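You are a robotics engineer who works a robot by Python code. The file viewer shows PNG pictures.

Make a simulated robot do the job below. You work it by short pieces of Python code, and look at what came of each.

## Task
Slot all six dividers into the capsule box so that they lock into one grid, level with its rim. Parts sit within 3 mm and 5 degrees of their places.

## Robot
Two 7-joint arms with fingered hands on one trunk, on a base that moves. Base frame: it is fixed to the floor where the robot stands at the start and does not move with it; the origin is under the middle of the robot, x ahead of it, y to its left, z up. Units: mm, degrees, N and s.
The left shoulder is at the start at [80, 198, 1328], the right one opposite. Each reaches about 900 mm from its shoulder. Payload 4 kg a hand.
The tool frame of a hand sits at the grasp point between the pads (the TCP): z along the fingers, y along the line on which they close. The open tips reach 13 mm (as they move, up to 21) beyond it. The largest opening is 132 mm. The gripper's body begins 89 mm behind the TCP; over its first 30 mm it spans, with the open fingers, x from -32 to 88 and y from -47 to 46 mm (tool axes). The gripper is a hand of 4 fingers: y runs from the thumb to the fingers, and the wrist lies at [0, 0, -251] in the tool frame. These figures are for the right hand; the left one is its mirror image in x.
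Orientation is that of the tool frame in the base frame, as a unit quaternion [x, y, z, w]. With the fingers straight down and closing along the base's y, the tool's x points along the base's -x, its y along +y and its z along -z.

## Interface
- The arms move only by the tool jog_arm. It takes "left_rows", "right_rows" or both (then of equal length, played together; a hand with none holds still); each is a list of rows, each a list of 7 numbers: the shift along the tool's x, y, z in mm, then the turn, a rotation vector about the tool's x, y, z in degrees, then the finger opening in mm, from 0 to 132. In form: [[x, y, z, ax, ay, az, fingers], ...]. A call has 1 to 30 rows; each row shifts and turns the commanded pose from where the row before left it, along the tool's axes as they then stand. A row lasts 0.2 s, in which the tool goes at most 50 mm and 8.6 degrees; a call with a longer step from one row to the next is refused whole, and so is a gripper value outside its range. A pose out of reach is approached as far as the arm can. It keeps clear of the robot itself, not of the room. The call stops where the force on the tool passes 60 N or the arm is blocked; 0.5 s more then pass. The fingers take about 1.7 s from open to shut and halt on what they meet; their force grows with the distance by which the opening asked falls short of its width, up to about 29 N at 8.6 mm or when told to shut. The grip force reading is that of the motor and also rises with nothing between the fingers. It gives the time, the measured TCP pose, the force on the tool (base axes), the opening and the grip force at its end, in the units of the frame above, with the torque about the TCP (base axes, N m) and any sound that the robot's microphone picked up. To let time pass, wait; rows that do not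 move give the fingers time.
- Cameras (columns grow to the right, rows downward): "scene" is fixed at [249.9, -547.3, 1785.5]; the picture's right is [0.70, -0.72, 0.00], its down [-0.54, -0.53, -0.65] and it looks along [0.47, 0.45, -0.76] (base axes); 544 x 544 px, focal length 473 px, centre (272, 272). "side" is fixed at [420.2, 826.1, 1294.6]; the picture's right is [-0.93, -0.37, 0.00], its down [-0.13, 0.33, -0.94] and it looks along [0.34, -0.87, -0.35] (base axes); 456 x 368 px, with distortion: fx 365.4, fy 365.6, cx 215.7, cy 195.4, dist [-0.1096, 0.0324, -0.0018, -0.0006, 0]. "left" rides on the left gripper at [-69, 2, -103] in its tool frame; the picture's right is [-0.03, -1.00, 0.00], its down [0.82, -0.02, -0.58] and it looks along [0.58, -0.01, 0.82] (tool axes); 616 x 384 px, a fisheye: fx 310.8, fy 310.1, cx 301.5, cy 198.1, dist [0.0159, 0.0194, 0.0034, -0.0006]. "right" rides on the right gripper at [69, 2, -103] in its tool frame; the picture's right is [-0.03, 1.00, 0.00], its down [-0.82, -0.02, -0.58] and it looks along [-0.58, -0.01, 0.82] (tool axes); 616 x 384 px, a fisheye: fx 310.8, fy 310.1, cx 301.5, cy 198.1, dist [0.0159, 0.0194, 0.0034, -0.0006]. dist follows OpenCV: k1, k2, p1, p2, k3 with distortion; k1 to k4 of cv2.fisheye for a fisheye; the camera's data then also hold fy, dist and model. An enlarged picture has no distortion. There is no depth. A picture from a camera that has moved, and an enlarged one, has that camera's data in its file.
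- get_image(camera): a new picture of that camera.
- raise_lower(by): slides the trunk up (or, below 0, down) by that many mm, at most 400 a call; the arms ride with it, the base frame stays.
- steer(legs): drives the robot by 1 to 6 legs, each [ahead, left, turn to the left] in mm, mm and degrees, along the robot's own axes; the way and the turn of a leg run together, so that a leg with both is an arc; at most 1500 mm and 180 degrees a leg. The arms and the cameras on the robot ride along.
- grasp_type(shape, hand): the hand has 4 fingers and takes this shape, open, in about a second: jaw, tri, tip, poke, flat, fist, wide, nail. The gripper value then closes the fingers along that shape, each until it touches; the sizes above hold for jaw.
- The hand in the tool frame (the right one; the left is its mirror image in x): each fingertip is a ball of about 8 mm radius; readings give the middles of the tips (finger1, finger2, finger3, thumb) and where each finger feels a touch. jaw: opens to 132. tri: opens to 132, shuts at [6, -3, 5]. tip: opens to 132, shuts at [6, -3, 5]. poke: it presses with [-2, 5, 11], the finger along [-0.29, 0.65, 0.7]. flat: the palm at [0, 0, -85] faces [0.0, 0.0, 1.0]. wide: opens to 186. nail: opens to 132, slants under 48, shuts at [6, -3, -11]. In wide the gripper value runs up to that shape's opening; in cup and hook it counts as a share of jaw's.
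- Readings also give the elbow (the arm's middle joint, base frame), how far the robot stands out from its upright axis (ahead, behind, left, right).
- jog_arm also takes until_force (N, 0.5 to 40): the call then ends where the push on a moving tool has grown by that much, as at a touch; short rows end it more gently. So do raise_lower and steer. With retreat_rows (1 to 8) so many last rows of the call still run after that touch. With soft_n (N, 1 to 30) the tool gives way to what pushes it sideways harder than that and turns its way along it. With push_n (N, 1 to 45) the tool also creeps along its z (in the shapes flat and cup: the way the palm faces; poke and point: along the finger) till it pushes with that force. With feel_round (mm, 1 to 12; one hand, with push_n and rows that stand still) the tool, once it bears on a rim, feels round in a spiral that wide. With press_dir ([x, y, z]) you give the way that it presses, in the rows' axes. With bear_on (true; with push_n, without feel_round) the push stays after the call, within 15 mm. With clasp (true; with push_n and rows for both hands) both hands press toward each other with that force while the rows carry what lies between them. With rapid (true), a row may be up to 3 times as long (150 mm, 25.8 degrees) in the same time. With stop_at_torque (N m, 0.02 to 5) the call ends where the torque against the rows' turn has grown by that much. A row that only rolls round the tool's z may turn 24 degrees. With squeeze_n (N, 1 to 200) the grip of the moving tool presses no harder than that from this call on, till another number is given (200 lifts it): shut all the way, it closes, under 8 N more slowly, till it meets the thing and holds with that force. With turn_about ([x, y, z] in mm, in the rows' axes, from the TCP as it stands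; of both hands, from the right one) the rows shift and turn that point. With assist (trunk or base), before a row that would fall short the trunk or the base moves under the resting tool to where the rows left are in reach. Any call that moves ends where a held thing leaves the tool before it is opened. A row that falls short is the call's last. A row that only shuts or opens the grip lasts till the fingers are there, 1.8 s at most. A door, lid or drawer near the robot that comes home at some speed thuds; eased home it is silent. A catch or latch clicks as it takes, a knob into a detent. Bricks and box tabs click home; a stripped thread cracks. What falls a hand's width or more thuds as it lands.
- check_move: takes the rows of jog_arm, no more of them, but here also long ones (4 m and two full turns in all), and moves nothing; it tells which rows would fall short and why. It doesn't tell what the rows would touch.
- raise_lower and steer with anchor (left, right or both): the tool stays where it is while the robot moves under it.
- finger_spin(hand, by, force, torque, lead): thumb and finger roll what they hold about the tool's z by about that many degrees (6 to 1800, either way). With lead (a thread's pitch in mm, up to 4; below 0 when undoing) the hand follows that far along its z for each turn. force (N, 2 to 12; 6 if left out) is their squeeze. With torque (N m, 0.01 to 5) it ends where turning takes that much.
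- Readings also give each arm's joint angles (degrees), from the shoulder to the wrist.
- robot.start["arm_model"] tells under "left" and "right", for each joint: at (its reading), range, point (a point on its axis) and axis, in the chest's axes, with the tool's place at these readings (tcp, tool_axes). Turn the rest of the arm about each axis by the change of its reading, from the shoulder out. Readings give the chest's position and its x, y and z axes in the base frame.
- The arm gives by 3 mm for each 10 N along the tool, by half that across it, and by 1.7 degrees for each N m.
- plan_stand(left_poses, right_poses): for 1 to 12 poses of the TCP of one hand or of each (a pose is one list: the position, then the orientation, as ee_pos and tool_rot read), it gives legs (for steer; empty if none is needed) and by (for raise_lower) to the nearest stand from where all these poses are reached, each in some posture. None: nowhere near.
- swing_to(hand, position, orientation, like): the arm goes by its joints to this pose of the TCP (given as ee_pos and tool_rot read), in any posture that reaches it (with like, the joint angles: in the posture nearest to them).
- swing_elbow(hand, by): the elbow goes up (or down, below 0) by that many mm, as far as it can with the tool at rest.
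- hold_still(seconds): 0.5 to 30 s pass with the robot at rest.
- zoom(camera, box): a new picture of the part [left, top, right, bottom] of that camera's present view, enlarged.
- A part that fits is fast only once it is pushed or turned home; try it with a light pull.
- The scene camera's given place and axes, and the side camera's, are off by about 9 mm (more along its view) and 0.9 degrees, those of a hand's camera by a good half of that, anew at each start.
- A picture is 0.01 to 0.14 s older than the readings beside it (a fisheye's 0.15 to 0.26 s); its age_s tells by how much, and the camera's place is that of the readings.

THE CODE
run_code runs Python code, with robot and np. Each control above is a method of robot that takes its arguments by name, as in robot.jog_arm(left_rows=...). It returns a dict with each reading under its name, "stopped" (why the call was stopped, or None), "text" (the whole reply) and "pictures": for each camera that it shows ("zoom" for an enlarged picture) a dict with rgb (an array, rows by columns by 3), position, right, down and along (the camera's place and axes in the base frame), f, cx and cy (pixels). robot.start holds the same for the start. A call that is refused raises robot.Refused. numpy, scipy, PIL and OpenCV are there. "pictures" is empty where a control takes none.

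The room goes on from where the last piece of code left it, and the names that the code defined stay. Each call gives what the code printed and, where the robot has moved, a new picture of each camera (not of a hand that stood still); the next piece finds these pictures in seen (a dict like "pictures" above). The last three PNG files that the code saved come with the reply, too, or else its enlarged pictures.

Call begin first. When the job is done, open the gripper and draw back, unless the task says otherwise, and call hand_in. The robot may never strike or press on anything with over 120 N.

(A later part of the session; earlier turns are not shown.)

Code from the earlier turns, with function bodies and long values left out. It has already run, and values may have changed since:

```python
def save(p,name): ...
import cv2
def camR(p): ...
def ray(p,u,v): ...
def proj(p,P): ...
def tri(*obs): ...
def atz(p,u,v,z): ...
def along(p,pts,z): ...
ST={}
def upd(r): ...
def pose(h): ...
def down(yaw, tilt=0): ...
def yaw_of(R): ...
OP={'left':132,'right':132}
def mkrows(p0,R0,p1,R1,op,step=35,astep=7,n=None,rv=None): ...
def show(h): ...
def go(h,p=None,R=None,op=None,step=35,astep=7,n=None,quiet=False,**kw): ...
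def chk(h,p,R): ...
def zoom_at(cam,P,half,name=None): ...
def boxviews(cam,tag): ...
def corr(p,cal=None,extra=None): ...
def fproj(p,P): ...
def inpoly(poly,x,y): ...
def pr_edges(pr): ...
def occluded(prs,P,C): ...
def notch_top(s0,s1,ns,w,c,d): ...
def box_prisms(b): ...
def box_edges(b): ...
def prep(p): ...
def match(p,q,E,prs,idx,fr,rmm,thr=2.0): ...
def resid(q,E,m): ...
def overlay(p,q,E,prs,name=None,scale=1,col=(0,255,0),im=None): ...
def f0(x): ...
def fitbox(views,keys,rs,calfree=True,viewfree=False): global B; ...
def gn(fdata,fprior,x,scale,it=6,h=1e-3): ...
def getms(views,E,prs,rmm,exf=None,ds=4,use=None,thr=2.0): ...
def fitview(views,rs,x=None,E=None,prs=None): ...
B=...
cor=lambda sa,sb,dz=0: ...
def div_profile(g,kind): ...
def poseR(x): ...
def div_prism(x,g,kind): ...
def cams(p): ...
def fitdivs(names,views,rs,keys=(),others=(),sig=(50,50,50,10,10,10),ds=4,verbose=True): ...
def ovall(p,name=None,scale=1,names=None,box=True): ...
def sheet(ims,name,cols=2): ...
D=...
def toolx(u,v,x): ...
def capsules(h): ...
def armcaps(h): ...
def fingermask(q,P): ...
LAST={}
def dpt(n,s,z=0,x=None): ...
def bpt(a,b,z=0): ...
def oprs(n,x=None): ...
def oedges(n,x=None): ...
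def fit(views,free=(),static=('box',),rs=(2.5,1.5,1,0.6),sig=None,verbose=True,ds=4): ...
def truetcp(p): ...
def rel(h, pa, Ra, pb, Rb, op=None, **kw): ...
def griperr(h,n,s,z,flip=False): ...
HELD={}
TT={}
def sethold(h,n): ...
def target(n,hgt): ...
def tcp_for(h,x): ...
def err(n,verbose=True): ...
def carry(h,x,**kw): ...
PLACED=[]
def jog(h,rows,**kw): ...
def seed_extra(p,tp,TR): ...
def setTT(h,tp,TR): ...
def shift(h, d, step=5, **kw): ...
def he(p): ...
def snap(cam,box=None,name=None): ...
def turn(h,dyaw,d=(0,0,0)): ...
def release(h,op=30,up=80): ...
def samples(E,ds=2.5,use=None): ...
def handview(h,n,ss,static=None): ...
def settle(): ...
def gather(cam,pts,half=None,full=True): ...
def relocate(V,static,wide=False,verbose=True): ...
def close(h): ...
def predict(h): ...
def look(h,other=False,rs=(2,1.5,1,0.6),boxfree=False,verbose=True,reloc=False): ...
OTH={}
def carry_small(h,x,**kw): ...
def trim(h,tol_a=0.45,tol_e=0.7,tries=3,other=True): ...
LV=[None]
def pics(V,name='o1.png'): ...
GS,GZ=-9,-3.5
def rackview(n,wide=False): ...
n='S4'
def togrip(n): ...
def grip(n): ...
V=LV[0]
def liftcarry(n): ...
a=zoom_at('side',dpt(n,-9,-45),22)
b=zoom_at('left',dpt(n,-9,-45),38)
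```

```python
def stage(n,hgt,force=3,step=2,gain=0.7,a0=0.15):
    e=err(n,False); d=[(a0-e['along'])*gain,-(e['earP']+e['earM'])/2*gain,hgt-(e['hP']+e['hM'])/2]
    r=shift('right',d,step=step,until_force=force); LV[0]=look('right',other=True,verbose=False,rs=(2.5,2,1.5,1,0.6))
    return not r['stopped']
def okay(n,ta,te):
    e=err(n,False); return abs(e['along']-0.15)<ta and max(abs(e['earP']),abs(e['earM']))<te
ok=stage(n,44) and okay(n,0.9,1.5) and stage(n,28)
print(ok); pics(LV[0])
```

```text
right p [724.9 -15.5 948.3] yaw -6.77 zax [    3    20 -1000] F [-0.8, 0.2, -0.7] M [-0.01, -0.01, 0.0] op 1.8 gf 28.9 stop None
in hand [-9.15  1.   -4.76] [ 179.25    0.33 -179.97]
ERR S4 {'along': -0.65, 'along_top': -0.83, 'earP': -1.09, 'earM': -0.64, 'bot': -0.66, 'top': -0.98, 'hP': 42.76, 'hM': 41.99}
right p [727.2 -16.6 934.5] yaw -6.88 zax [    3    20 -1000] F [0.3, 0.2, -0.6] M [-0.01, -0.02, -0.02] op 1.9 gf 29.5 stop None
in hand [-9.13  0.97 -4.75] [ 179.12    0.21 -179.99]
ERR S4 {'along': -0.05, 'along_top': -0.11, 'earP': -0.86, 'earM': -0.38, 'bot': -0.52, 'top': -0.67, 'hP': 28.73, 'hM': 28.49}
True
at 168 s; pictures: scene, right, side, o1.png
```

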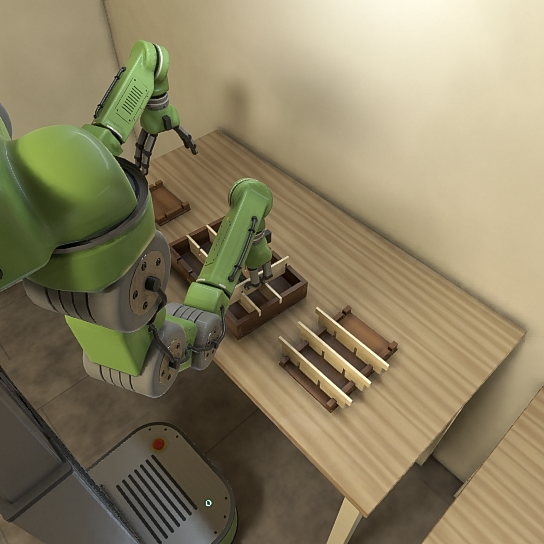

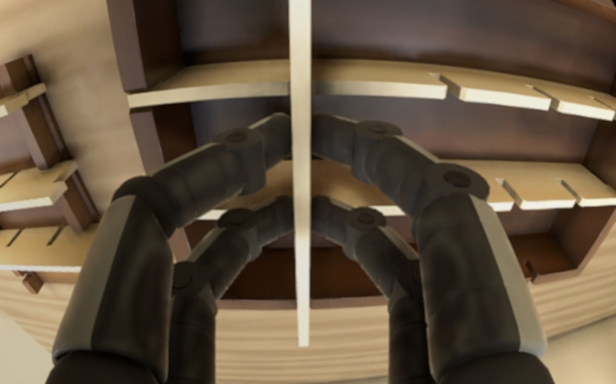

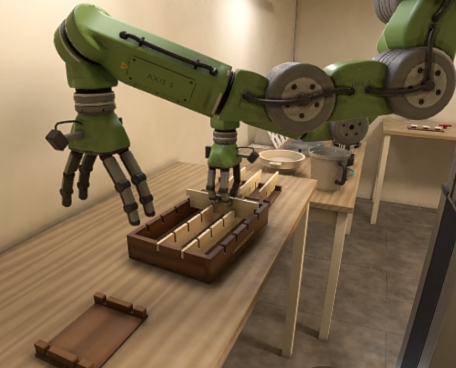

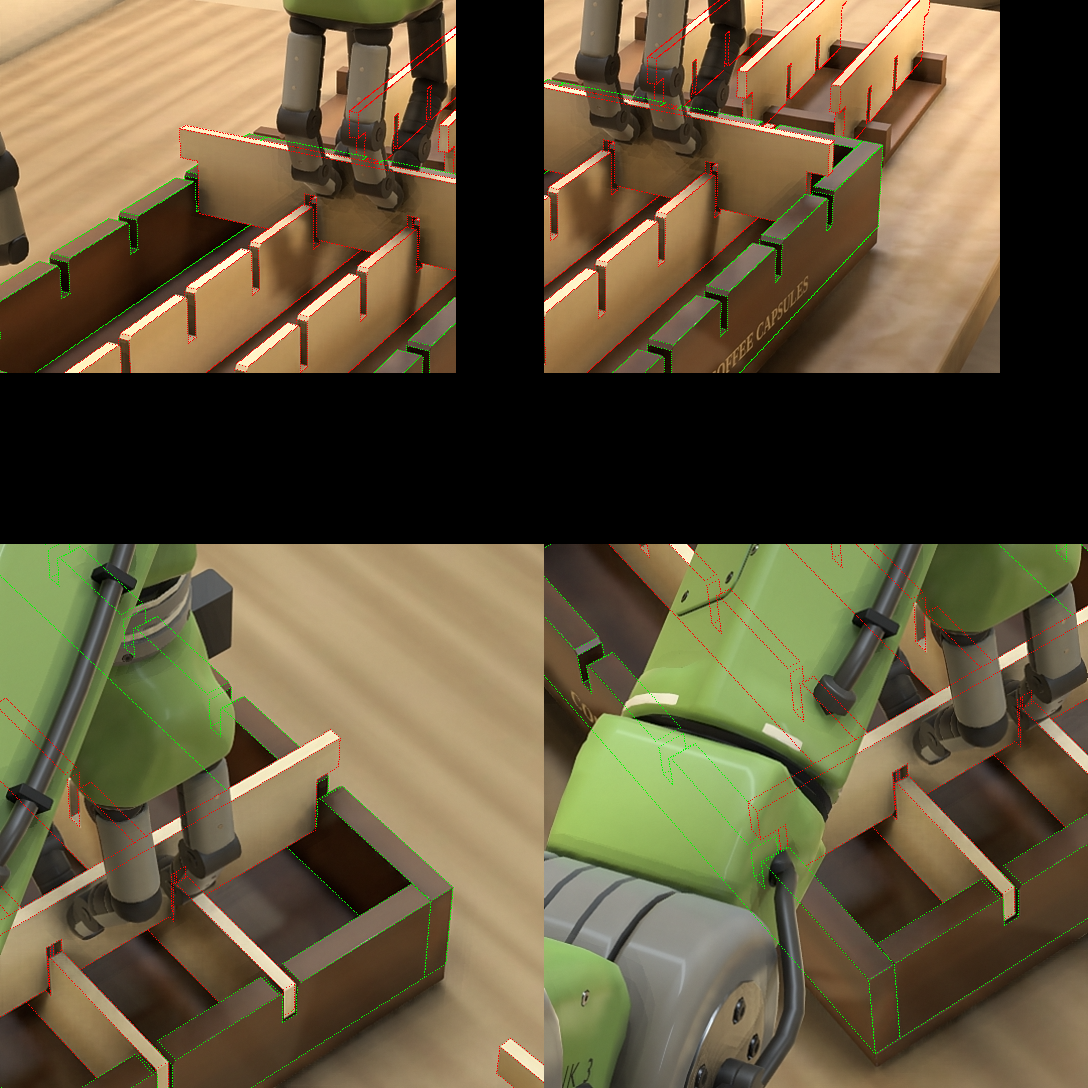

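```python
ok=stage(n,12,force=4,step=1.6,gain=1.0)
if ok: ok=stage(n,-3,force=5,step=1.3)
print(ST.get('right_touch')); pics(LV[0])
```

```text
right p [726.1 -16.8 917.3] yaw -6.88 zax [    1    18 -1000] F [-0.6, -0.3, 0.2] M [0.0, 0.01, 0.02] op 1.8 gf 28.7 stop None
in hand [-9.33  0.85 -4.79] [179.39   0.13 179.92]
ERR S4 {'along': 0.29, 'along_top': 0.22, 'earP': 0.0, 'earM': 0.25, 'bot': 0.36, 'top': -0.0, 'hP': 12.57, 'hM': 12.26}
STOPPED stopped in row 12 (right hand): the force on the tool changed by as much as was asked; the commanded pose now lies on the row's line, as far along as 
right p [728.  -15.9 905.3] yaw -6.88 zax [    3    18 -1000] F [0.5, 0.2, -1.0] M [-0.02, 0.03, 0.0] op 1.9 gf 29.0 stop stopped in row 12 (right hand): the force on the tool changed by as much as was asked; the commanded pose now lies on the row's line, as far along as the tool got
in hand [-9.55  0.73 -4.73] [179.76   0.15 179.83]
ERR S4 {'along': 0.37, 'along_top': 0.36, 'earP': 0.68, 'earM': 0.84, 'bot': 1.18, 'top': 0.53, 'hP': -0.12, 'hM': -0.2}
[[17.6, 2.6, 4.7], [-17.2, 3.0, 4.7], [-17.8, -2.6, 4.9], [17.6, -2.9, 4.4]]
at 175 s; pictures: scene, right, side, o1.png
```

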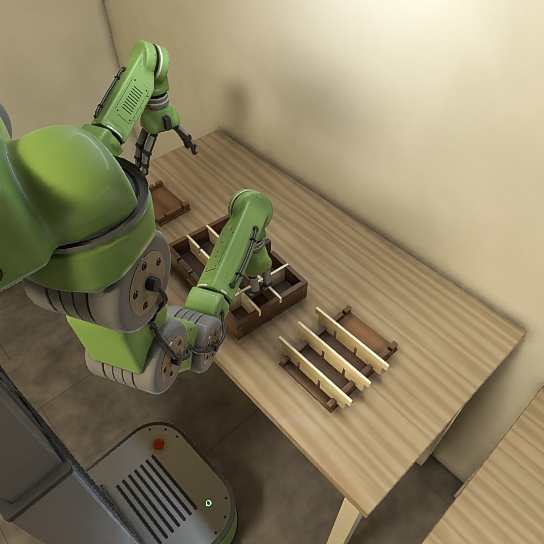

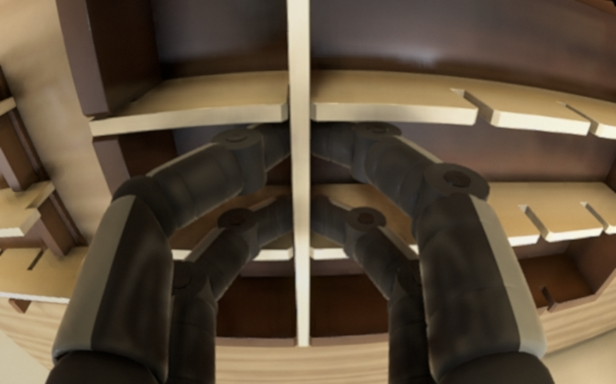

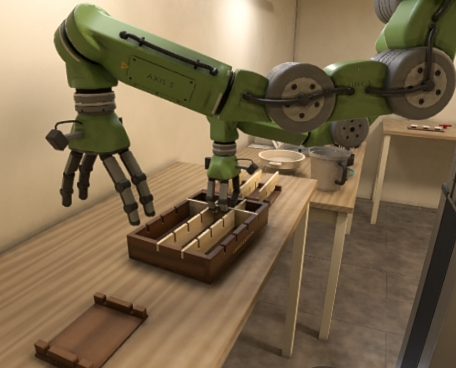

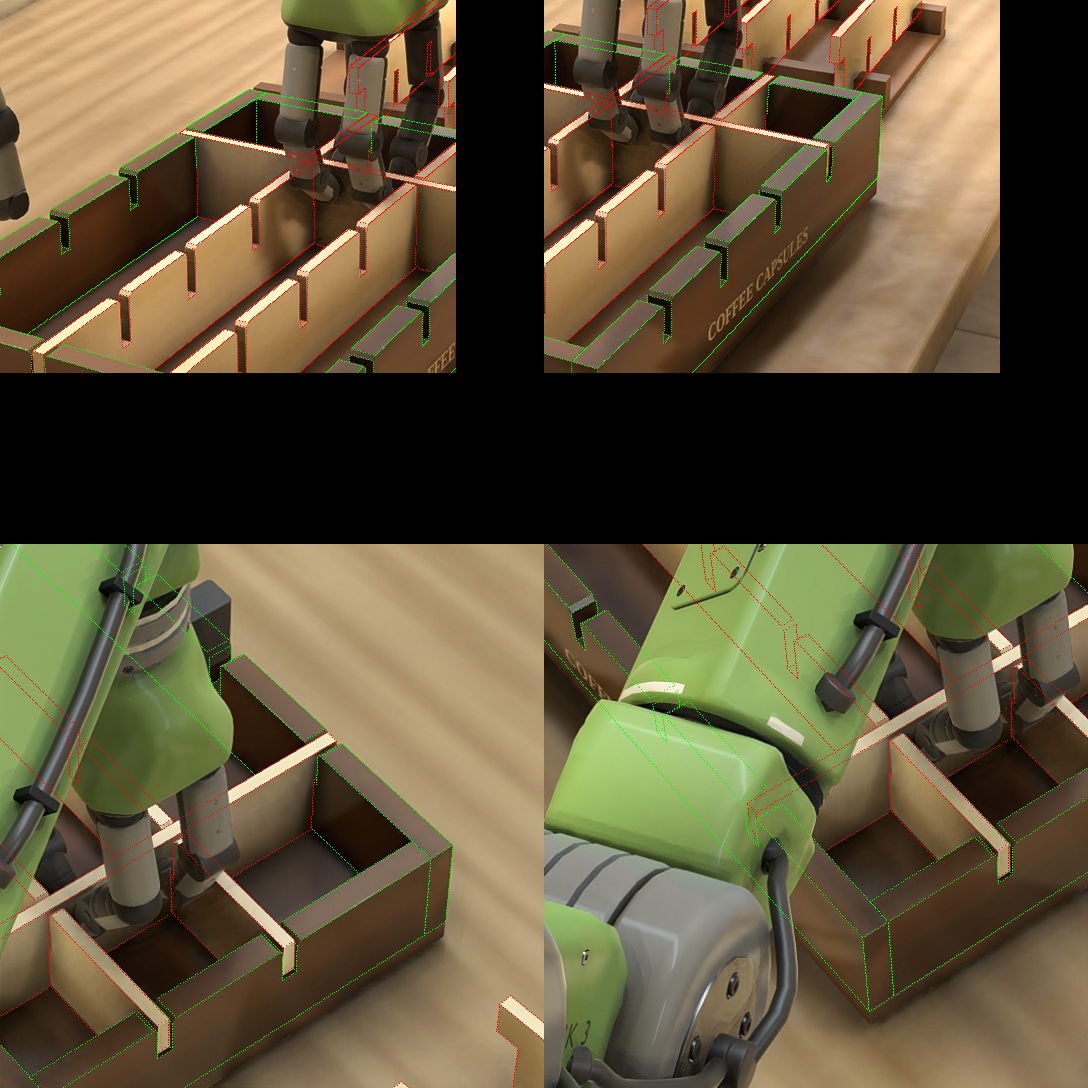

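```python
def gridcheck(extra=()):
    V=gather('scene',[bpt(0,110),bpt(0,0),bpt(0,-110)])+gather('side',[bpt(0,110),bpt(0,-110),bpt(70,0),bpt(-70,0)])
    W=gather('left',[bpt(-50,120),bpt(50,120),bpt(-10,0),bpt(0,-100)]); seed_extra(W[0],*OTH['left'])
    fit(V+W+list(extra),free=tuple(PLACED)+('box',),static=(),rs=(1.5,1,0.6),verbose=False)
    print('box',[round(B[k],2) for k in('x','y','yaw')])
    for m in PLACED: err(m)
    return V
def hover(n):
    Pg=dpt(n,GS,75); Rg=down(D[n][3]); t=robot.check_move(right_rows=mkrows(*pose('right'),Pg,Rg,30,35,7)[:30])['text']; print(t.split('\n')[0])
    if not t.startswith('every'): return False
    go('right',Pg,Rg,op=30); go('right',dpt(n,GS,25),Rg,step=15)
    LV[0]=rackview(n,wide=True); griperr('right',n,GS,25); return True
release('right',op=24,up=80)
n='S2'; hover(n); V=LV[0]
sheet([ovall(p) for p in V[:4]],'o1.png')
_L=LAST['right']; gridcheck(); LAST['right']=_L
```

```text
right p [727.5 -15.7 904.1] yaw -6.88 zax [    3    20 -1000] F [-0.2, -0.4, -0.9] M [-0.01, -0.01, 0.02] op 24.3 gf 0.0 stop None
right p [727.4 -18.1 986.7] yaw -6.88 zax [    3    20 -1000] F [0.7, -0.7, 0.4] M [-0.02, 0.0, 0.03] op 24.5 gf 0.0 stop None
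every row is in reach
right p [ 726.1 -281.3  982. ] yaw 88.22 zax [   -3     0 -1000] F [0.1, -0.9, -0.7] M [0.0, 0.01, 0.04] op 30.2 gf 0.1 stop None
right p [ 729.2 -278.9  932.7] yaw 88.22 zax [   -3     0 -1000] F [-0.6, 1.2, -0.6] M [0.01, 0.03, 0.06] op 30.3 gf 0.0 stop None
  relocate [0.57, 0.57, 0.57] off [1.75 1.87 0.19] dev 1.7 rot [ 0.03 -0.13 -0.18]
grip err (tool mm) [2.26 4.52 0.01] deg [-0.01 -0.01  0.14]
box [746.28, 69.21, -6.6]
ERR L1 {'along': 0.19, 'along_top': 0.22, 'earP': -0.47, 'earM': -0.36, 'bot': -0.32, 'top': -0.47, 'hP': -0.26, 'hM': -0.05}
ERR L2 {'along': 0.22, 'along_top': 0.25, 'earP': 0.1, 'earM': -0.26, 'bot': -0.03, 'top': -0.11, 'hP': -0.3, 'hM': -0.09}
ERR S4 {'along': 0.42, 'along_top': 0.34, 'earP': 0.6, 'earM': 0.61, 'bot': 0.99, 'top': 0.4, 'hP': -0.08, 'hM': -0.39}
at 185 s; pictures: scene, right, side, o1.png
```

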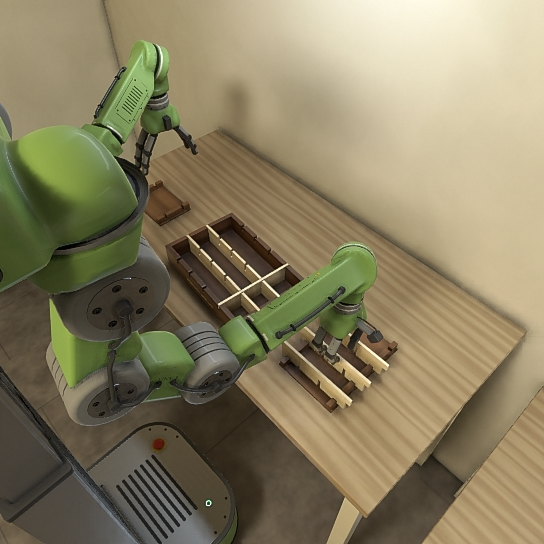

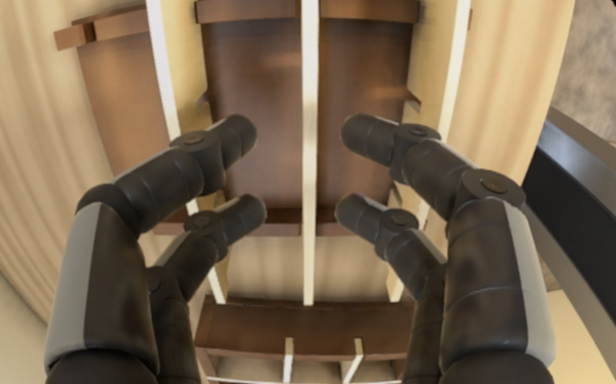

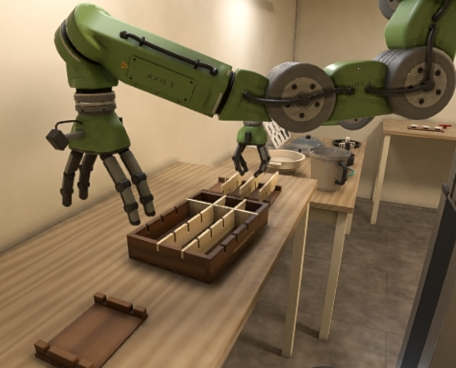

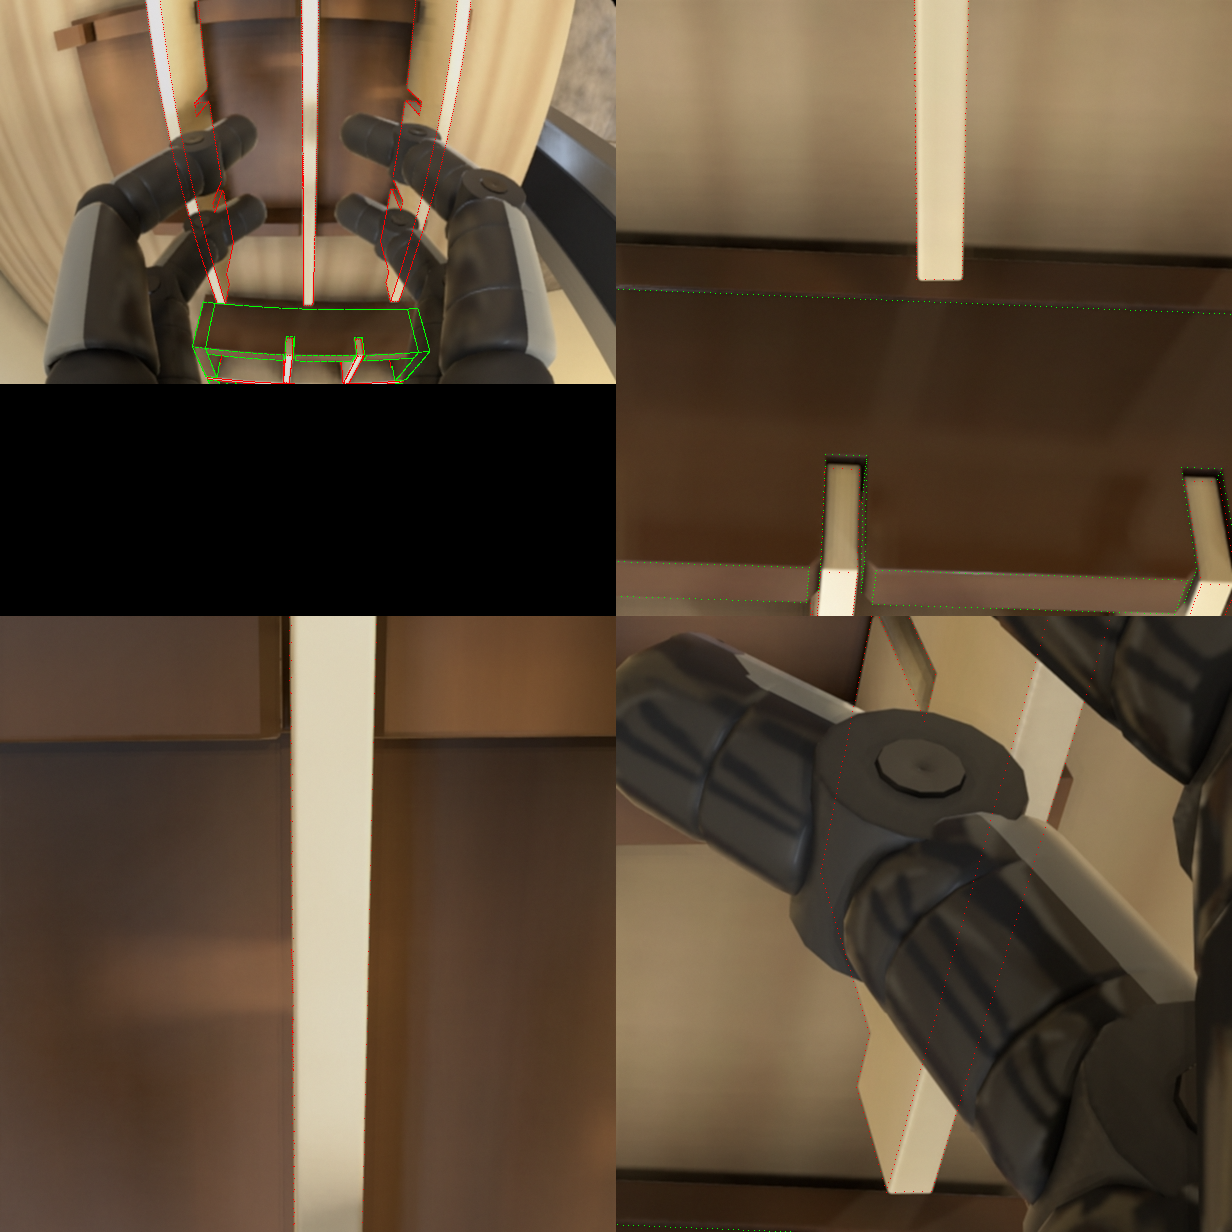

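```python
ok=togrip(n)
if ok:
    grip(n); pr=HELD['right'][1]
    ok=abs(pr[0]+9)<1.5 and ST['right_gripper_force']>20 and liftcarry(n)
if ok:
    carry_small('right',target(n,56),step=8,until_force=4)
    LV[0]=look('right',other=True,verbose=False,rs=(3,2,1.5,1,0.6))
print(ok); pics(LV[0])
```

```text
grip err (tool mm) [ 2.25  4.52 28.51] deg [-0.01 -0.01  0.14]
right p [ 723.7 -282.6  904.3] yaw 88.06 zax [   -1    -1 -1000] F [-0.1, -0.2, -0.2] M [0.04, -0.01, -0.01] op 30.3 gf 0.1 stop None
  relocate [0.62, 0.62, 0.62] off [3.03 2.73 0.19] dev 1.5 rot [ 0.11 -0.13 -0.14]
grip err (tool mm) [ 0.15 -0.18  0.3 ] deg [ 0.   -0.1   0.16]
right p [ 723.6 -282.6  904.1] yaw 88.06 zax [   -1    -1 -1000] F [0.1, -0.4, -0.8] M [0.01, -0.02, 0.01] op 2.7 gf 28.6 stop None
[[18.4, 8.5, 4.7], [-17.7, 7.5, 4.1], [-17.9, -6.7, 3.9], [18.1, -7.2, 4.4]] [[18.5, 3.6, 3.6], [-18.0, 2.8, 4.4], [-17.8, -2.6, 4.1], [17.8, -1.4, 4.1]]
  S2 [ 726.8  -272.24  910.1    87.66   -0.69   -1.79] ('sd', array([0.09, 0.07, 0.12, 0.04, 0.08, 0.13]))  right 315/315 0.09 scene 207/213 0.09 side 196/207 0.10
  S1    right 48/50 0.17 scene 245/260 0.10 side 276/284 0.09
  S3    right 68/69 0.07 scene 87/91 0.13 side 218/224 0.11
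  box    right 128/138 0.30 side 203/208 0.15
  right137 [-2.63  2.28  1.3   0.06 -0.11 -0.17]
in hand [-9.07  0.94 -4.72] [ 178.21    0.74 -179.48]
right p [ 724.5 -281.1  929.4] yaw 88.06 zax [    0     0 -1000] F [0.3, 0.1, -0.5] M [-0.01, 0.01, -0.01] op 2.7 gf 29.3 stop None
right p [ 723.8 -281.3  995.1] yaw 87.89 zax [    0     0 -1000] F [0.2, 0.4, -0.1] M [0.0, -0.02, 0.0] op 2.7 gf 28.6 stop None
every row is in reach
right p [732.9  47.8 990. ] yaw -6.20 zax [   -6    30 -1000] F [0.0, 0.1, -0.9] M [-0.03, -0.02, 0.02] op 2.7 gf 28.9 stop None
  relocate [0.42, 0.37, 0.31] off [-0.41  1.23 -0.58] dev 3.1 rot [-0.   -0.35 -0.13]
  relocate [0.47, 0.47, 0.47] off [-1.16 -0.6  -0.28] dev 1.2 rot [-0.   -0.08 -0.08]
  S2 [742.22  47.87 994.99  -6.49   0.     0.24] ('sd', array([0.05, 0.1 , 0.05, 0.05, 0.03, 0.16]))  left 618/631 0.14 right 181/181 0.08 scene 74/87 0.09 side 437/449 0.15
  box    left 1148/1226 0.30 right 246/265 0.25 scene 168/170 0.08 side 490/497 0.15
  L1    left 811/881 0.19 right 89/91 0.20 scene 272/272 0.12 side 339/348 0.15
  L2    left 702/777 0.14 right 442/461 0.18 scene 94/95 0.08 side 299/300 0.13
  S4    left 330/351 0.20 right 49/56 0.14 scene 135/137 0.10 side 205/229 0.15
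  left143 [-0.96  0.33  0.6  -0.01 -0.08 -0.07]
  right140 [ 0.76 -0.8   0.4   0.03 -0.16 -0.05]
in hand [-9.11  0.77 -4.49] [ 178.63    0.64 -179.73]
ERR S2 {'along': -1.59, 'along_top': -1.59, 'earP': -1.48, 'earM': -1.87, 'bot': -1.55, 'top': -1.75, 'hP': 83.89, 'hM': 83.9}
right p [734.7  48.9 964.7] yaw -6.20 zax [   -6    30 -1000] F [-0.5, 0.5, 0.2] M [0.0, -0.01, 0.03] op 2.7 gf 28.7 stop None
in hand [-9.12  0.77 -4.47] [ 178.68    0.64 -179.73]
ERR S2 {'along': 1.18, 'along_top': 1.18, 'earP': -0.3, 'earM': -0.82, 'bot': -0.42, 'top': -0.64, 'hP': 58.48, 'hM': 58.5}
True
at 201 s; pictures: scene, right, side, o1.png
```

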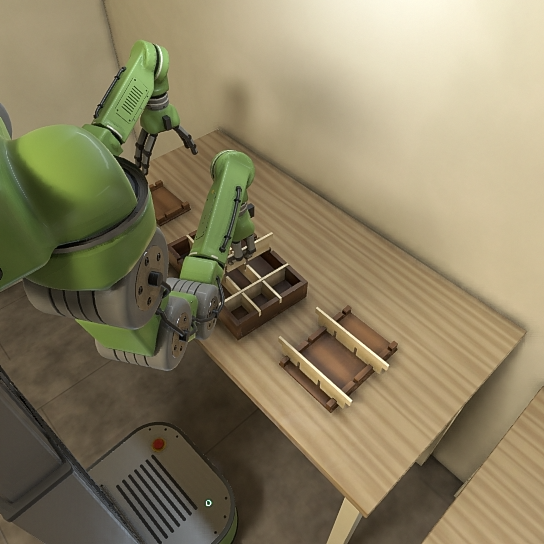

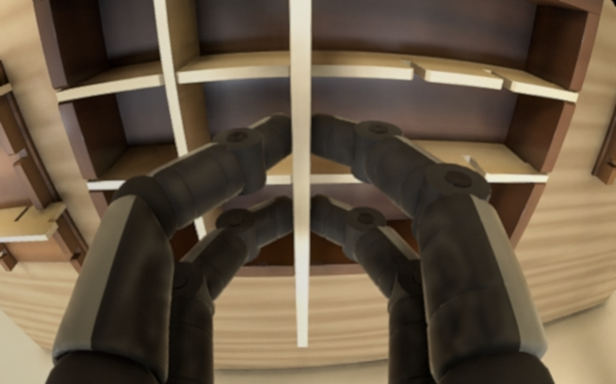

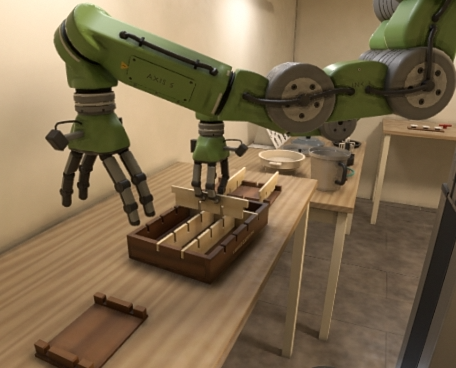

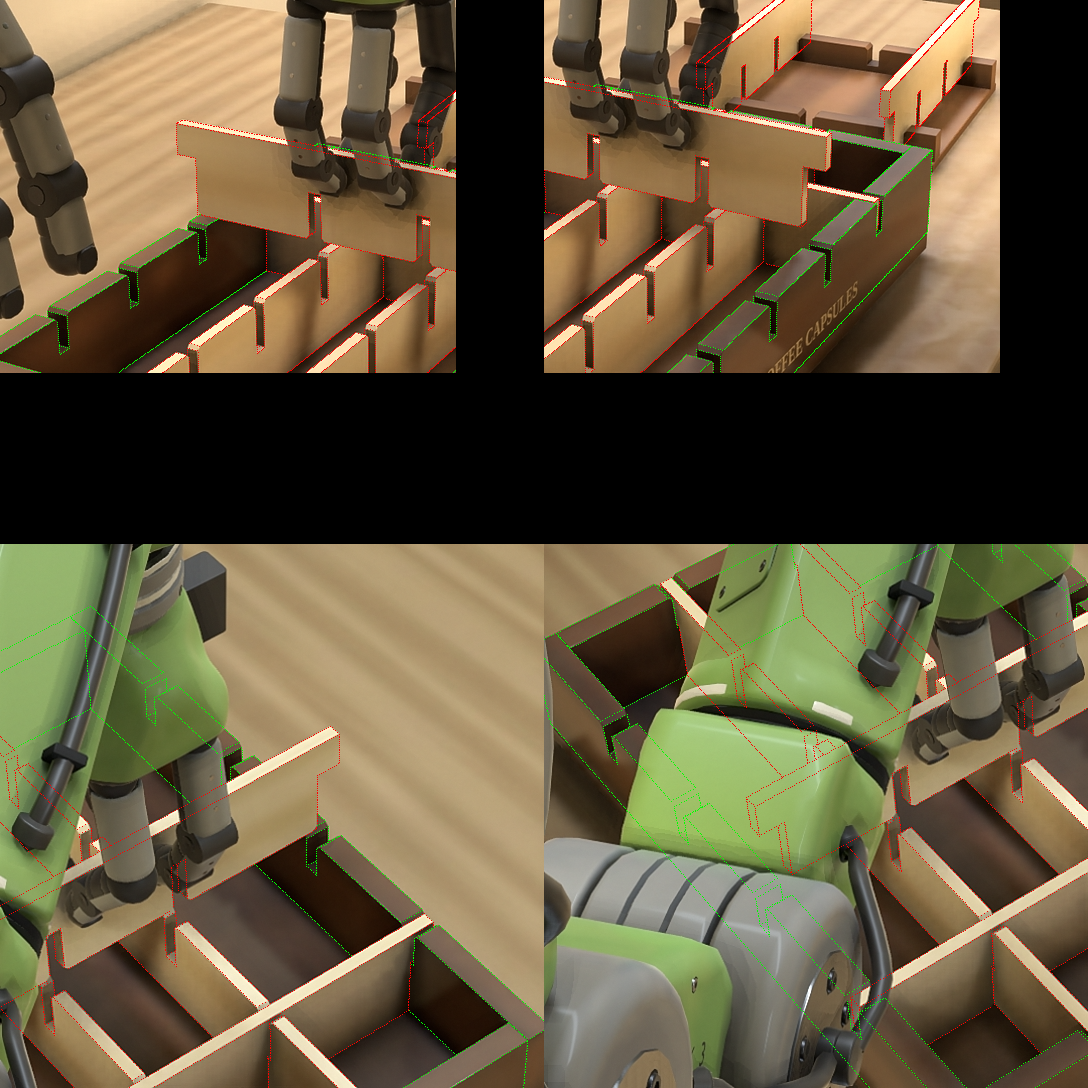

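```python
def insert(n):
    if not stage(n,52,gain=0.9): return 'stop52'
    for i in range(3):
        if okay(n,0.7,1.2): break
        e=err(n,False); L=100
        if abs(e['earP']-e['earM'])>1.2: turn('right',-np.degrees((e['earP']-e['earM'])/(2*L))*0.6,((0.15-e['along'])*0.7,-(e['earP']+e['earM'])/2*0.7,0))
        else: shift('right',[(0.15-e['along'])*0.8,-(e['earP']+e['earM'])/2*0.8,0])
        LV[0]=look('right',other=True,verbose=False)
    if not okay(n,0.8,1.4): return 'off52'
    if not stage(n,42): return 'stop42'
    if not okay(n,1.2,1.6): return 'off42'
    if not stage(n,27): return 'stop27'
    if not okay(n,1.1,1.6): return 'off27'
    if not stage(n,12,force=4,step=1.6,gain=0.9): return 'stop12'
    stage(n,-3,force=5,step=1.3); return 'down'
print(insert(n)); pics(LV[0])
```

```text
right p [734.7  48.9 956.7] yaw -6.20 zax [   -6    30 -1000] F [-0.1, 0.2, -0.8] M [0.0, -0.01, 0.02] op 2.7 gf 29.4 stop None
in hand [-9.12  0.76 -4.52] [ 178.7     0.62 -179.73]
ERR S2 {'along': 0.42, 'along_top': 0.44, 'earP': -0.53, 'earM': -1.05, 'bot': -0.65, 'top': -0.86, 'hP': 51.19, 'hM': 51.26}
right p [735.9  49.2 948.7] yaw -6.20 zax [  -8   31 -999] F [-0.4, 0.6, -0.7] M [0.02, -0.04, 0.03] op 2.7 gf 28.7 stop None
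in hand [-9.01  0.72 -4.53] [ 178.83    0.57 -179.75]
ERR S2 {'along': 0.74, 'along_top': 0.83, 'earP': 0.08, 'earM': -0.59, 'bot': -0.02, 'top': -0.38, 'hP': 42.2, 'hM': 42.55}
right p [733.9  50.7 934.7] yaw -6.20 zax [  -8   31 -999] F [-0.4, 0.2, 0.3] M [0.0, -0.01, 0.0] op 2.7 gf 29.1 stop None
in hand [-9.08  0.73 -4.5 ] [ 178.72    0.56 -179.77]
ERR S2 {'along': -0.14, 'along_top': -0.08, 'earP': 0.63, 'earM': -0.14, 'bot': 0.42, 'top': 0.15, 'hP': 28.33, 'hM': 28.59}
right p [736.2  50.5 916.6] yaw -6.20 zax [   -6    30 -1000] F [-0.6, -0.2, -0.1] M [-0.01, -0.03, -0.02] op 2.7 gf 29.3 stop None
in hand [-9.01  0.68 -4.64] [ 178.87    0.52 -179.71]
ERR S2 {'along': 0.44, 'along_top': 0.53, 'earP': 0.56, 'earM': 0.07, 'bot': 0.58, 'top': 0.17, 'hP': 11.44, 'hM': 11.81}
right p [733.9  49.3 905.5] yaw -6.32 zax [  -8   31 -999] F [-1.5, 2.7, 2.8] M [-0.01, 0.01, -0.03] op 2.7 gf 29.0 stop None
in hand [-8.67  0.77 -2.99] [ 178.95    1.74 -179.55]
ERR S2 {'along': 0.87, 'along_top': -0.15, 'earP': -0.31, 'earM': 0.1, 'bot': 0.19, 'top': -0.26, 'hP': 0.27, 'hM': -4.12}
down
at 214 s; pictures: scene, right, side, o1.png
```

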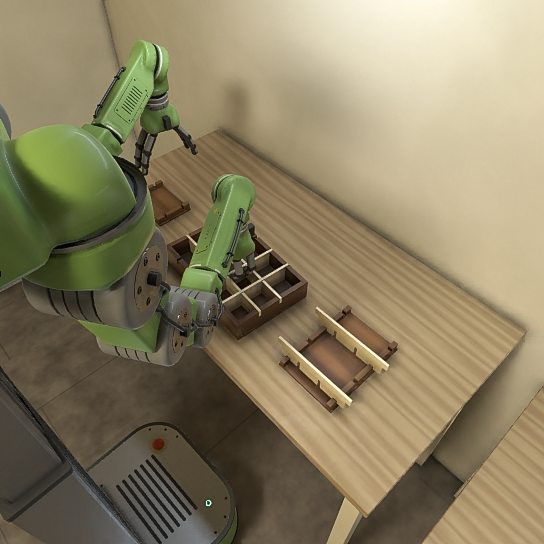

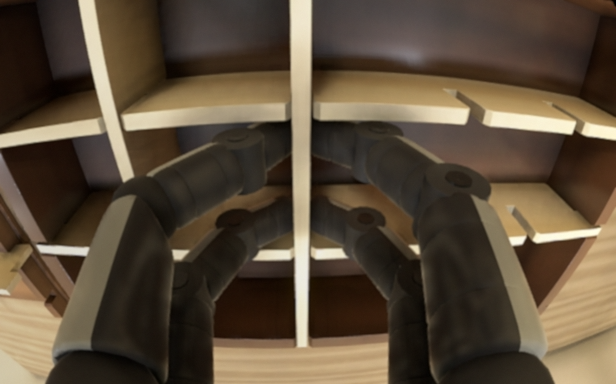

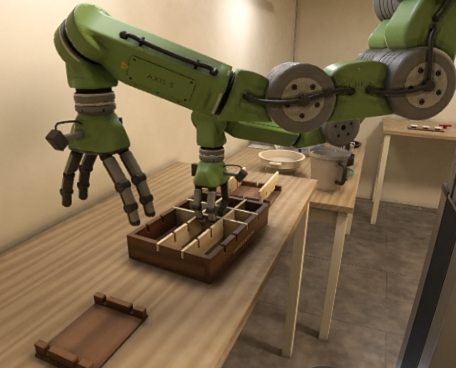

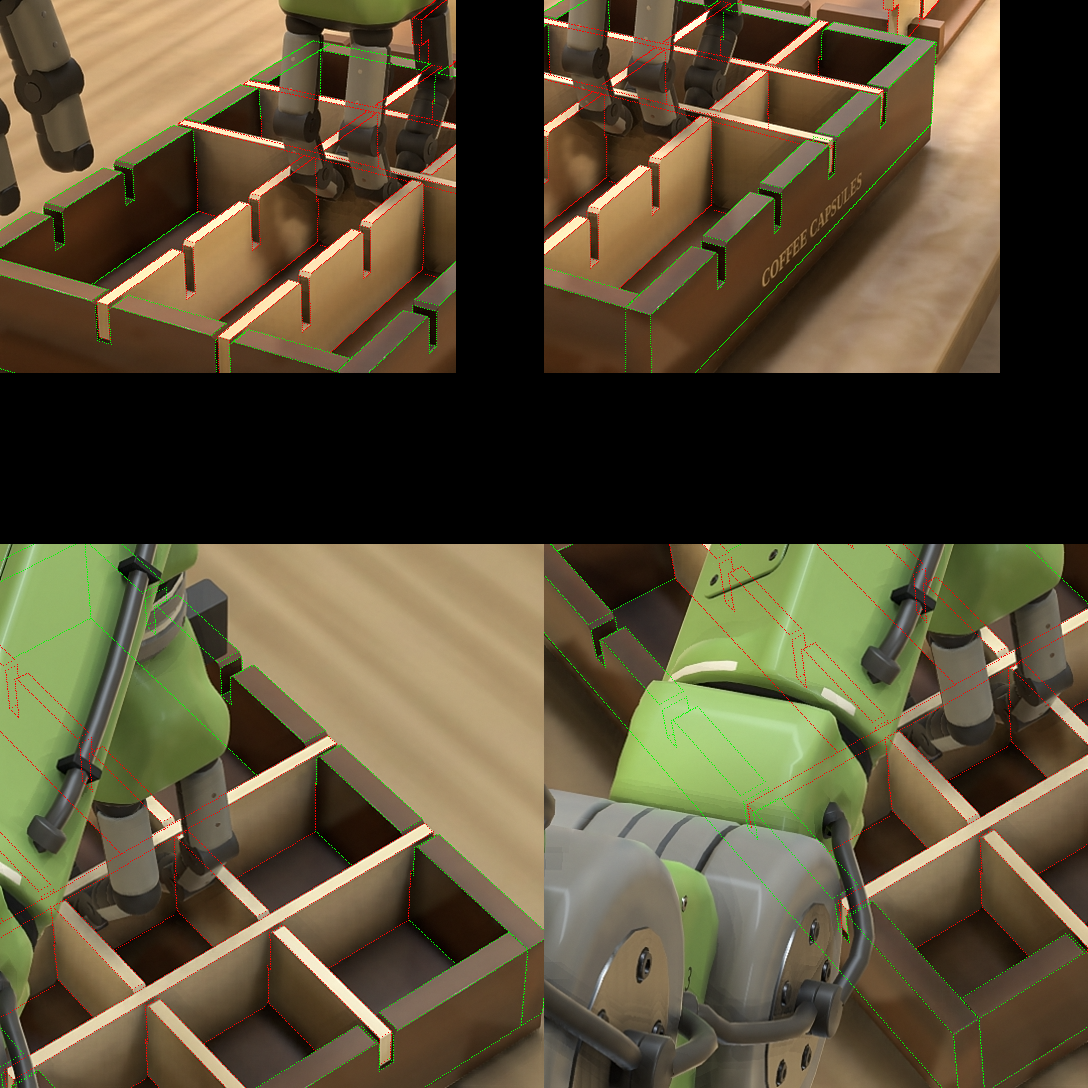

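```python
def refit_seated(n):
    V=LV[0]; D[n]=target(n,0); seed_extra(V[0],*tcp_for('right',D[n]))
    relocate(V,('box',)+tuple(PLACED),wide=True)
    fit(V,free=(n,),static=('box',)+tuple(PLACED),rs=(2,1.5,1,0.6)); return err(n)
e=refit_seated(n)
if max(abs(e['hP']),abs(e['hM']))<1.2:
    release('right',op=24,up=80)
    n='S3'; hover(n); V=LV[0]
    sheet([ovall(p) for p in V[:4]],'o1.png')
    _L=LAST['right']; gridcheck(); LAST['right']=_L
```

```text
relocate [0.61, 0.61, 0.61] off [-0.98  0.64  1.54] dev 2.3 rot [ 0.13 -0.15  0.  ]
  S2 [744.18  49.03 910.92  -6.64   0.02   0.26] ('sd', array([0.07, 0.06, 0.06, 0.05, 0.04, 0.15]))  left 399/414 0.12 right 184/184 0.10 scene 62/63 0.06 side 162/175 0.14
  box    left 1284/1381 0.23 right 286/315 0.15 scene 368/374 0.15 side 882/893 0.17
  L1    left 618/661 0.17 right 141/150 0.15 scene 127/132 0.10 side 276/280 0.13
  L2    left 543/590 0.12 right 424/427 0.13 scene 157/160 0.10 side 570/572 0.12
  S4    left 223/224 0.19 right 38/43 0.12 scene 211/214 0.07 side 83/85 0.27
  left167 [-1.06  0.23  0.61 -0.03 -0.06 -0.08]
  right164 [ 0.86  0.28 -1.81  0.14 -0.15  0.01]
ERR S2 {'along': 0.21, 'along_top': 0.23, 'earP': -0.37, 'earM': -0.22, 'bot': -0.15, 'top': -0.37, 'hP': -0.2, 'hM': -0.14}
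right p [733.8  49.1 905.5] yaw -6.20 zax [  -8   31 -999] F [0.6, -0.2, 0.0] M [0.02, -0.05, -0.02] op 25.1 gf 0.1 stop None
right p [733.9  46.4 979.9] yaw -6.20 zax [  -4   32 -999] F [0.1, -0.5, 0.0] M [-0.02, 0.01, -0.03] op 25.3 gf 0.1 stop None
every row is in reach
right p [ 786.8 -264.4  988. ] yaw -91.95 zax [   -6    -6 -1000] F [-0.4, 0.2, 0.3] M [0.02, -0.05, 0.02] op 31.3 gf 0.0 stop None
right p [ 789.1 -265.4  933.4] yaw -92.43 zax [   -1    -1 -1000] F [0.4, -1.1, 0.8] M [-0.01, 0.02, 0.01] op 31.3 gf 0.1 stop None
  relocate [0.61, 0.61, 0.61] off [2.22 3.46 0.98] dev 4.3 rot [ 0.06  0.2  -0.09]
grip err (tool mm) [-3.06 -3.46  1.7 ] deg [ 0.1   0.01 -0.15]
box [746.29, 69.21, -6.61]
ERR L1 {'along': 0.1, 'along_top': 0.14, 'earP': -0.45, 'earM': -0.37, 'bot': -0.34, 'top': -0.44, 'hP': -0.24, 'hM': 0.02}
ERR L2 {'along': 0.11, 'along_top': 0.14, 'earP': 0.15, 'earM': -0.36, 'bot': -0.04, 'top': -0.13, 'hP': -0.26, 'hM': -0.03}
ERR S4 {'along': 0.53, 'along_top': 0.45, 'earP': -0.13, 'earM': -0.17, 'bot': -1.06, 'top': 0.33, 'hP': -0.0, 'hM': -0.32}
ERR S2 {'along': 0.56, 'along_top': 0.5, 'earP': -0.14, 'earM': -0.12, 'bot': 0.03, 'top': -0.22, 'hP': -0.07, 'hM': -0.34}
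at 224 s; pictures: scene, right, side, o1.png
```

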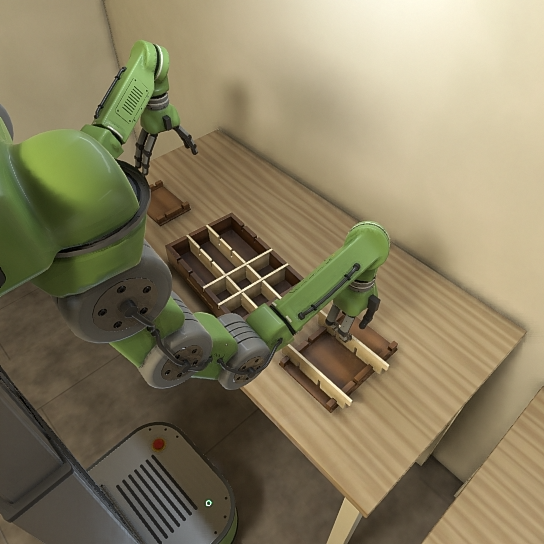

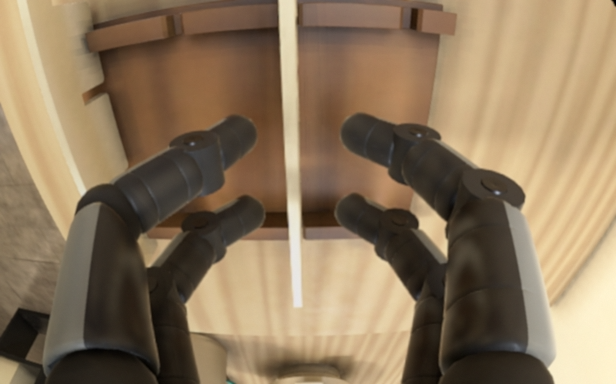

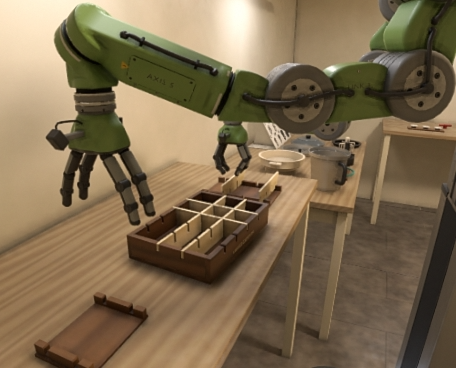

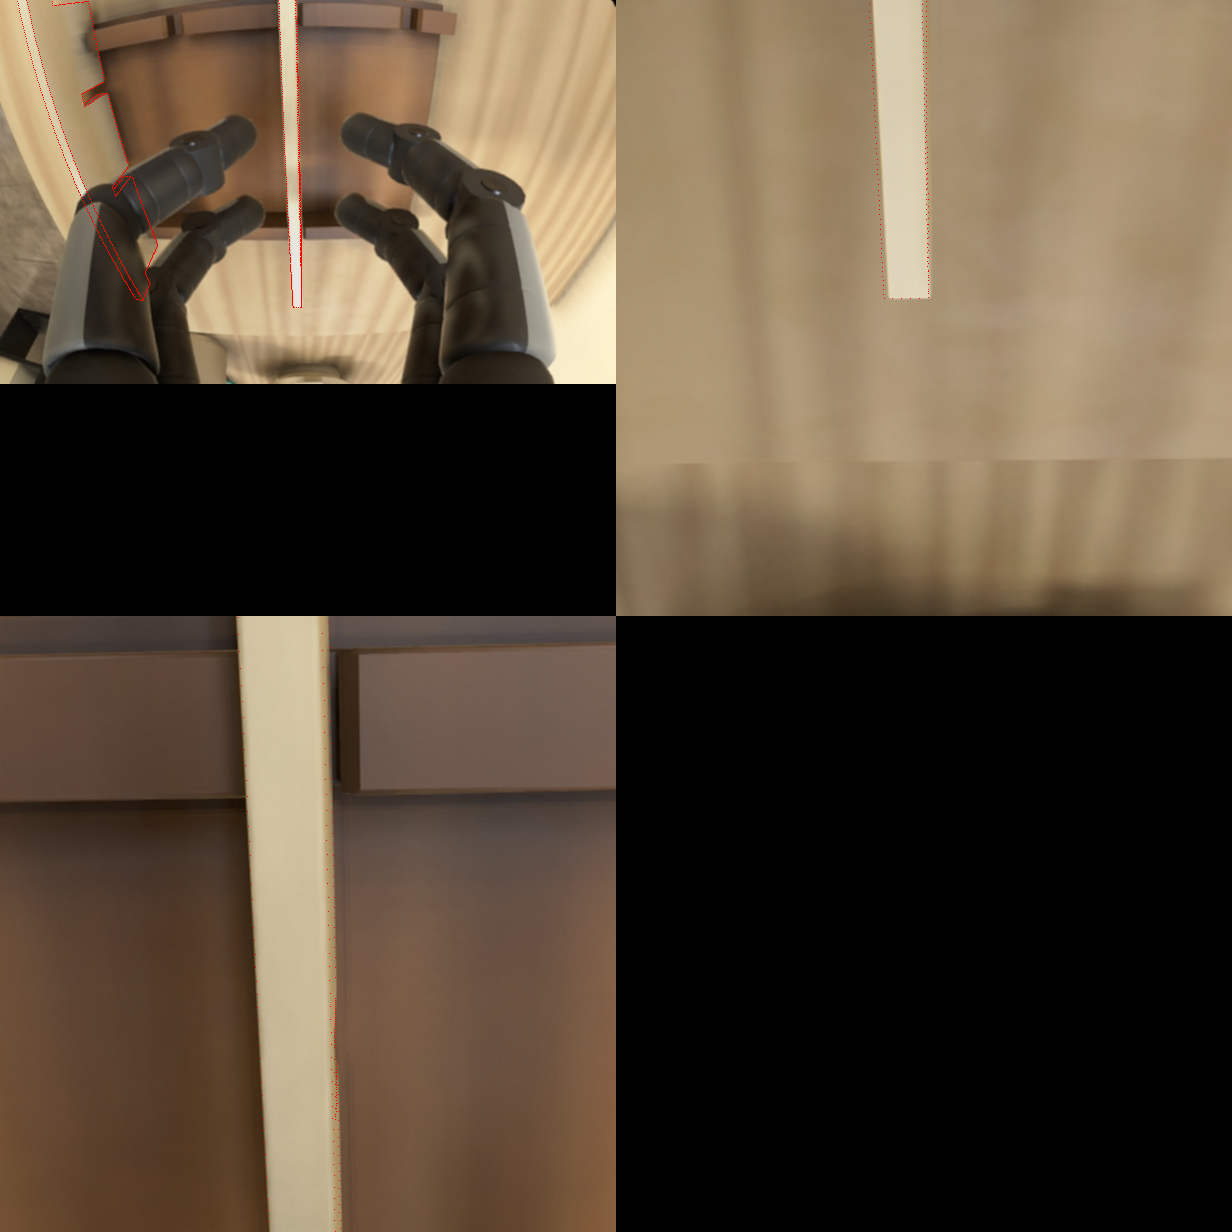

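```python
def rackview(n,wide=False):
    rack=[m for m in('S1','S2','S3','S4') if m not in PLACED]
    pts=[dpt(n,105),dpt(n,-60)]+[dpt(m,s,-20) for m in rack if m!=n for s in(-95,-40,22)]
    V=gather('right',pts); relocate(V,tuple(rack)+('box',),wide=wide); return V
def stage(n,hgt,force=3,step=2,gain=0.7,a0=0.2):
    e=err(n,False); d=[(a0-e['along'])*gain,-(e['earP']+e['earM'])/2*gain,hgt-(e['hP']+e['hM'])/2]
    r=shift('right',d,step=step,until_force=force)
    e=err(n,False); hh=(e['hP']+e['hM'])/2
    if hh<0: setTT('right',TT['right'][0]-[0,0,hh],TT['right'][1])
    LV[0]=look('right',other=True,verbose=False,rs=(2.5,2,1.5,1,0.6))
    return not r['stopped']
ok=togrip(n)
if ok:
    grip(n); pr=HELD['right'][1]
    ok=abs(pr[0]+9)<1.5 and ST['right_gripper_force']>20 and liftcarry(n)
if ok:
    carry_small('right',target(n,57),step=8,until_force=4)
    LV[0]=look('right',other=True,verbose=False,rs=(3,2,1.5,1,0.6))
print(ok); pics(LV[0]) if ok else None
```

```text
grip err (tool mm) [-3.05 -3.51 30.2 ] deg [ 0.1   0.01 -0.15]
right p [ 786.3 -269.   903.1] yaw -92.43 zax [   -1    -1 -1000] F [0.0, 0.8, 0.1] M [0.0, 0.0, 0.0] op 31.3 gf 0.1 stop None
  relocate [0.78, 0.78, 0.78] off [ 1.39  3.15 -0.25] dev 1.5 rot [-0.03 -0.01 -0.11]
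grip err (tool mm) [ 0.22  0.08 -1.99] deg [-0.16  0.11 -0.25]
  relocate [0.78, 0.78, 0.78] off [ 1.13  2.17 -0.58] dev 1.6 rot [-0.02 -0.06 -0.11]
grip err (tool mm) [ 0.7   1.08 -0.76] deg [-0.17  0.08 -0.29]
  relocate [0.77, 0.77, 0.77] off [ 3.52  1.81 -0.67] dev 2.3 rot [-0.01  0.04 -0.09]
grip err (tool mm) [ 0.14  0.47 -0.13] deg [-0.19  0.07 -0.3 ]
right p [ 784.9 -268.6  903.1] yaw -92.43 zax [    1    -1 -1000] F [0.5, 0.3, 0.2] M [0.04, 0.01, -0.03] op 2.3 gf 29.0 stop None
[[18.3, 7.0, 5.3], [-18.3, 7.4, 5.4], [-18.6, -7.0, 3.3], [18.0, -8.2, 4.2]] [[17.9, 3.7, 5.4], [-18.1, 3.4, 5.0], [-17.4, -2.0, 5.1], [18.8, -2.5, 4.8]]
  S3 [ 787.72 -274.22  909.86  -91.81   -0.05   -0.97] ('sd', array([0.1 , 0.07, 0.12, 0.07, 0.09, 0.16]))  right 175/175 0.11 scene 220/231 0.07 side 189/198 0.11
  S1    right 90/95 0.06 scene 36/37 0.13 side 270/279 0.09
  box    side 236/251 0.12
  right175 [ 3.   -1.69 -0.83  0.17  0.18 -0.12]
in hand [-9.06  0.5  -4.71] [179.12   0.16 179.58]
right p [ 784.1 -268.3  928.8] yaw -92.43 zax [    1    -1 -1000] F [-0.5, 0.0, 0.1] M [0.01, 0.02, 0.02] op 2.3 gf 29.2 stop None
right p [ 785.1 -268.1  994.2] yaw -92.43 zax [    3    -3 -1000] F [-1.0, 0.2, -0.8] M [-0.01, 0.03, 0.0] op 2.3 gf 29.1 stop None
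every row is in reach
right p [738.  110.5 992.4] yaw -6.65 zax [    1    20 -1000] F [0.5, 0.3, -0.8] M [0.0, 0.03, -0.01] op 2.3 gf 29.1 stop None
  relocate [0.47, 0.47, 0.47] off [-0.12  1.55  0.46] dev 2.8 rot [-0.02 -0.16 -0.04]
  relocate [0.44, 0.44, 0.44] off [-1.47 -1.44  0.26] dev 1.0 rot [0.07 0.03 0.01]
  S3 [ 746.9   109.6  1000.54   -6.13   -0.12    0.31] ('sd', array([0.05, 0.09, 0.05, 0.05, 0.03, 0.14]))  left 602/619 0.15 right 183/183 0.11 scene 99/107 0.08 side 425/438 0.15
  box    left 965/1057 0.27 right 254/275 0.22 scene 186/186 0.12 side 496/502 0.15
  L1    left 472/501 0.27 right 57/57 0.29 scene 268/278 0.14 side 303/309 0.14
  L2    left 360/411 0.18 right 400/431 0.21 scene 88/88 0.11 side 294/297 0.13
  S4    left 12/12 0.55 right 67/91 0.13 scene 30/30 0.04 side 67/72 0.16
  S2    left 331/348 0.14 right 55/59 0.22 scene 134/135 0.05 side 218/227 0.10
  left181 [-1.54  1.47  0.68  0.06  0.05  0.01]
  right178 [ 1.33 -0.05 -0.52 -0.01 -0.06  0.01]
in hand [-8.71  0.33 -4.54] [179.17   0.27 179.41]
ERR S3 {'along': -3.94, 'along_top': -4.04, 'earP': -0.71, 'earM': -2.39, 'bot': -1.38, 'top': -1.64, 'hP': 89.67, 'hM': 89.23}
right p [742.1 109.2 959.3] yaw -7.23 zax [   -5    20 -1000] F [-0.3, 0.2, 0.5] M [-0.01, 0.0, 0.02] op 2.3 gf 29.1 stop None
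in hand [-8.85  0.33 -4.83] [179.46   0.27 179.4 ]
ERR S3 {'along': -0.4, 'along_top': -0.38, 'earP': -1.84, 'earM': -1.85, 'bot': -1.67, 'top': -1.94, 'hP': 54.9, 'hM': 54.99}
True
at 242 s; pictures: scene, right, side, o1.png
```

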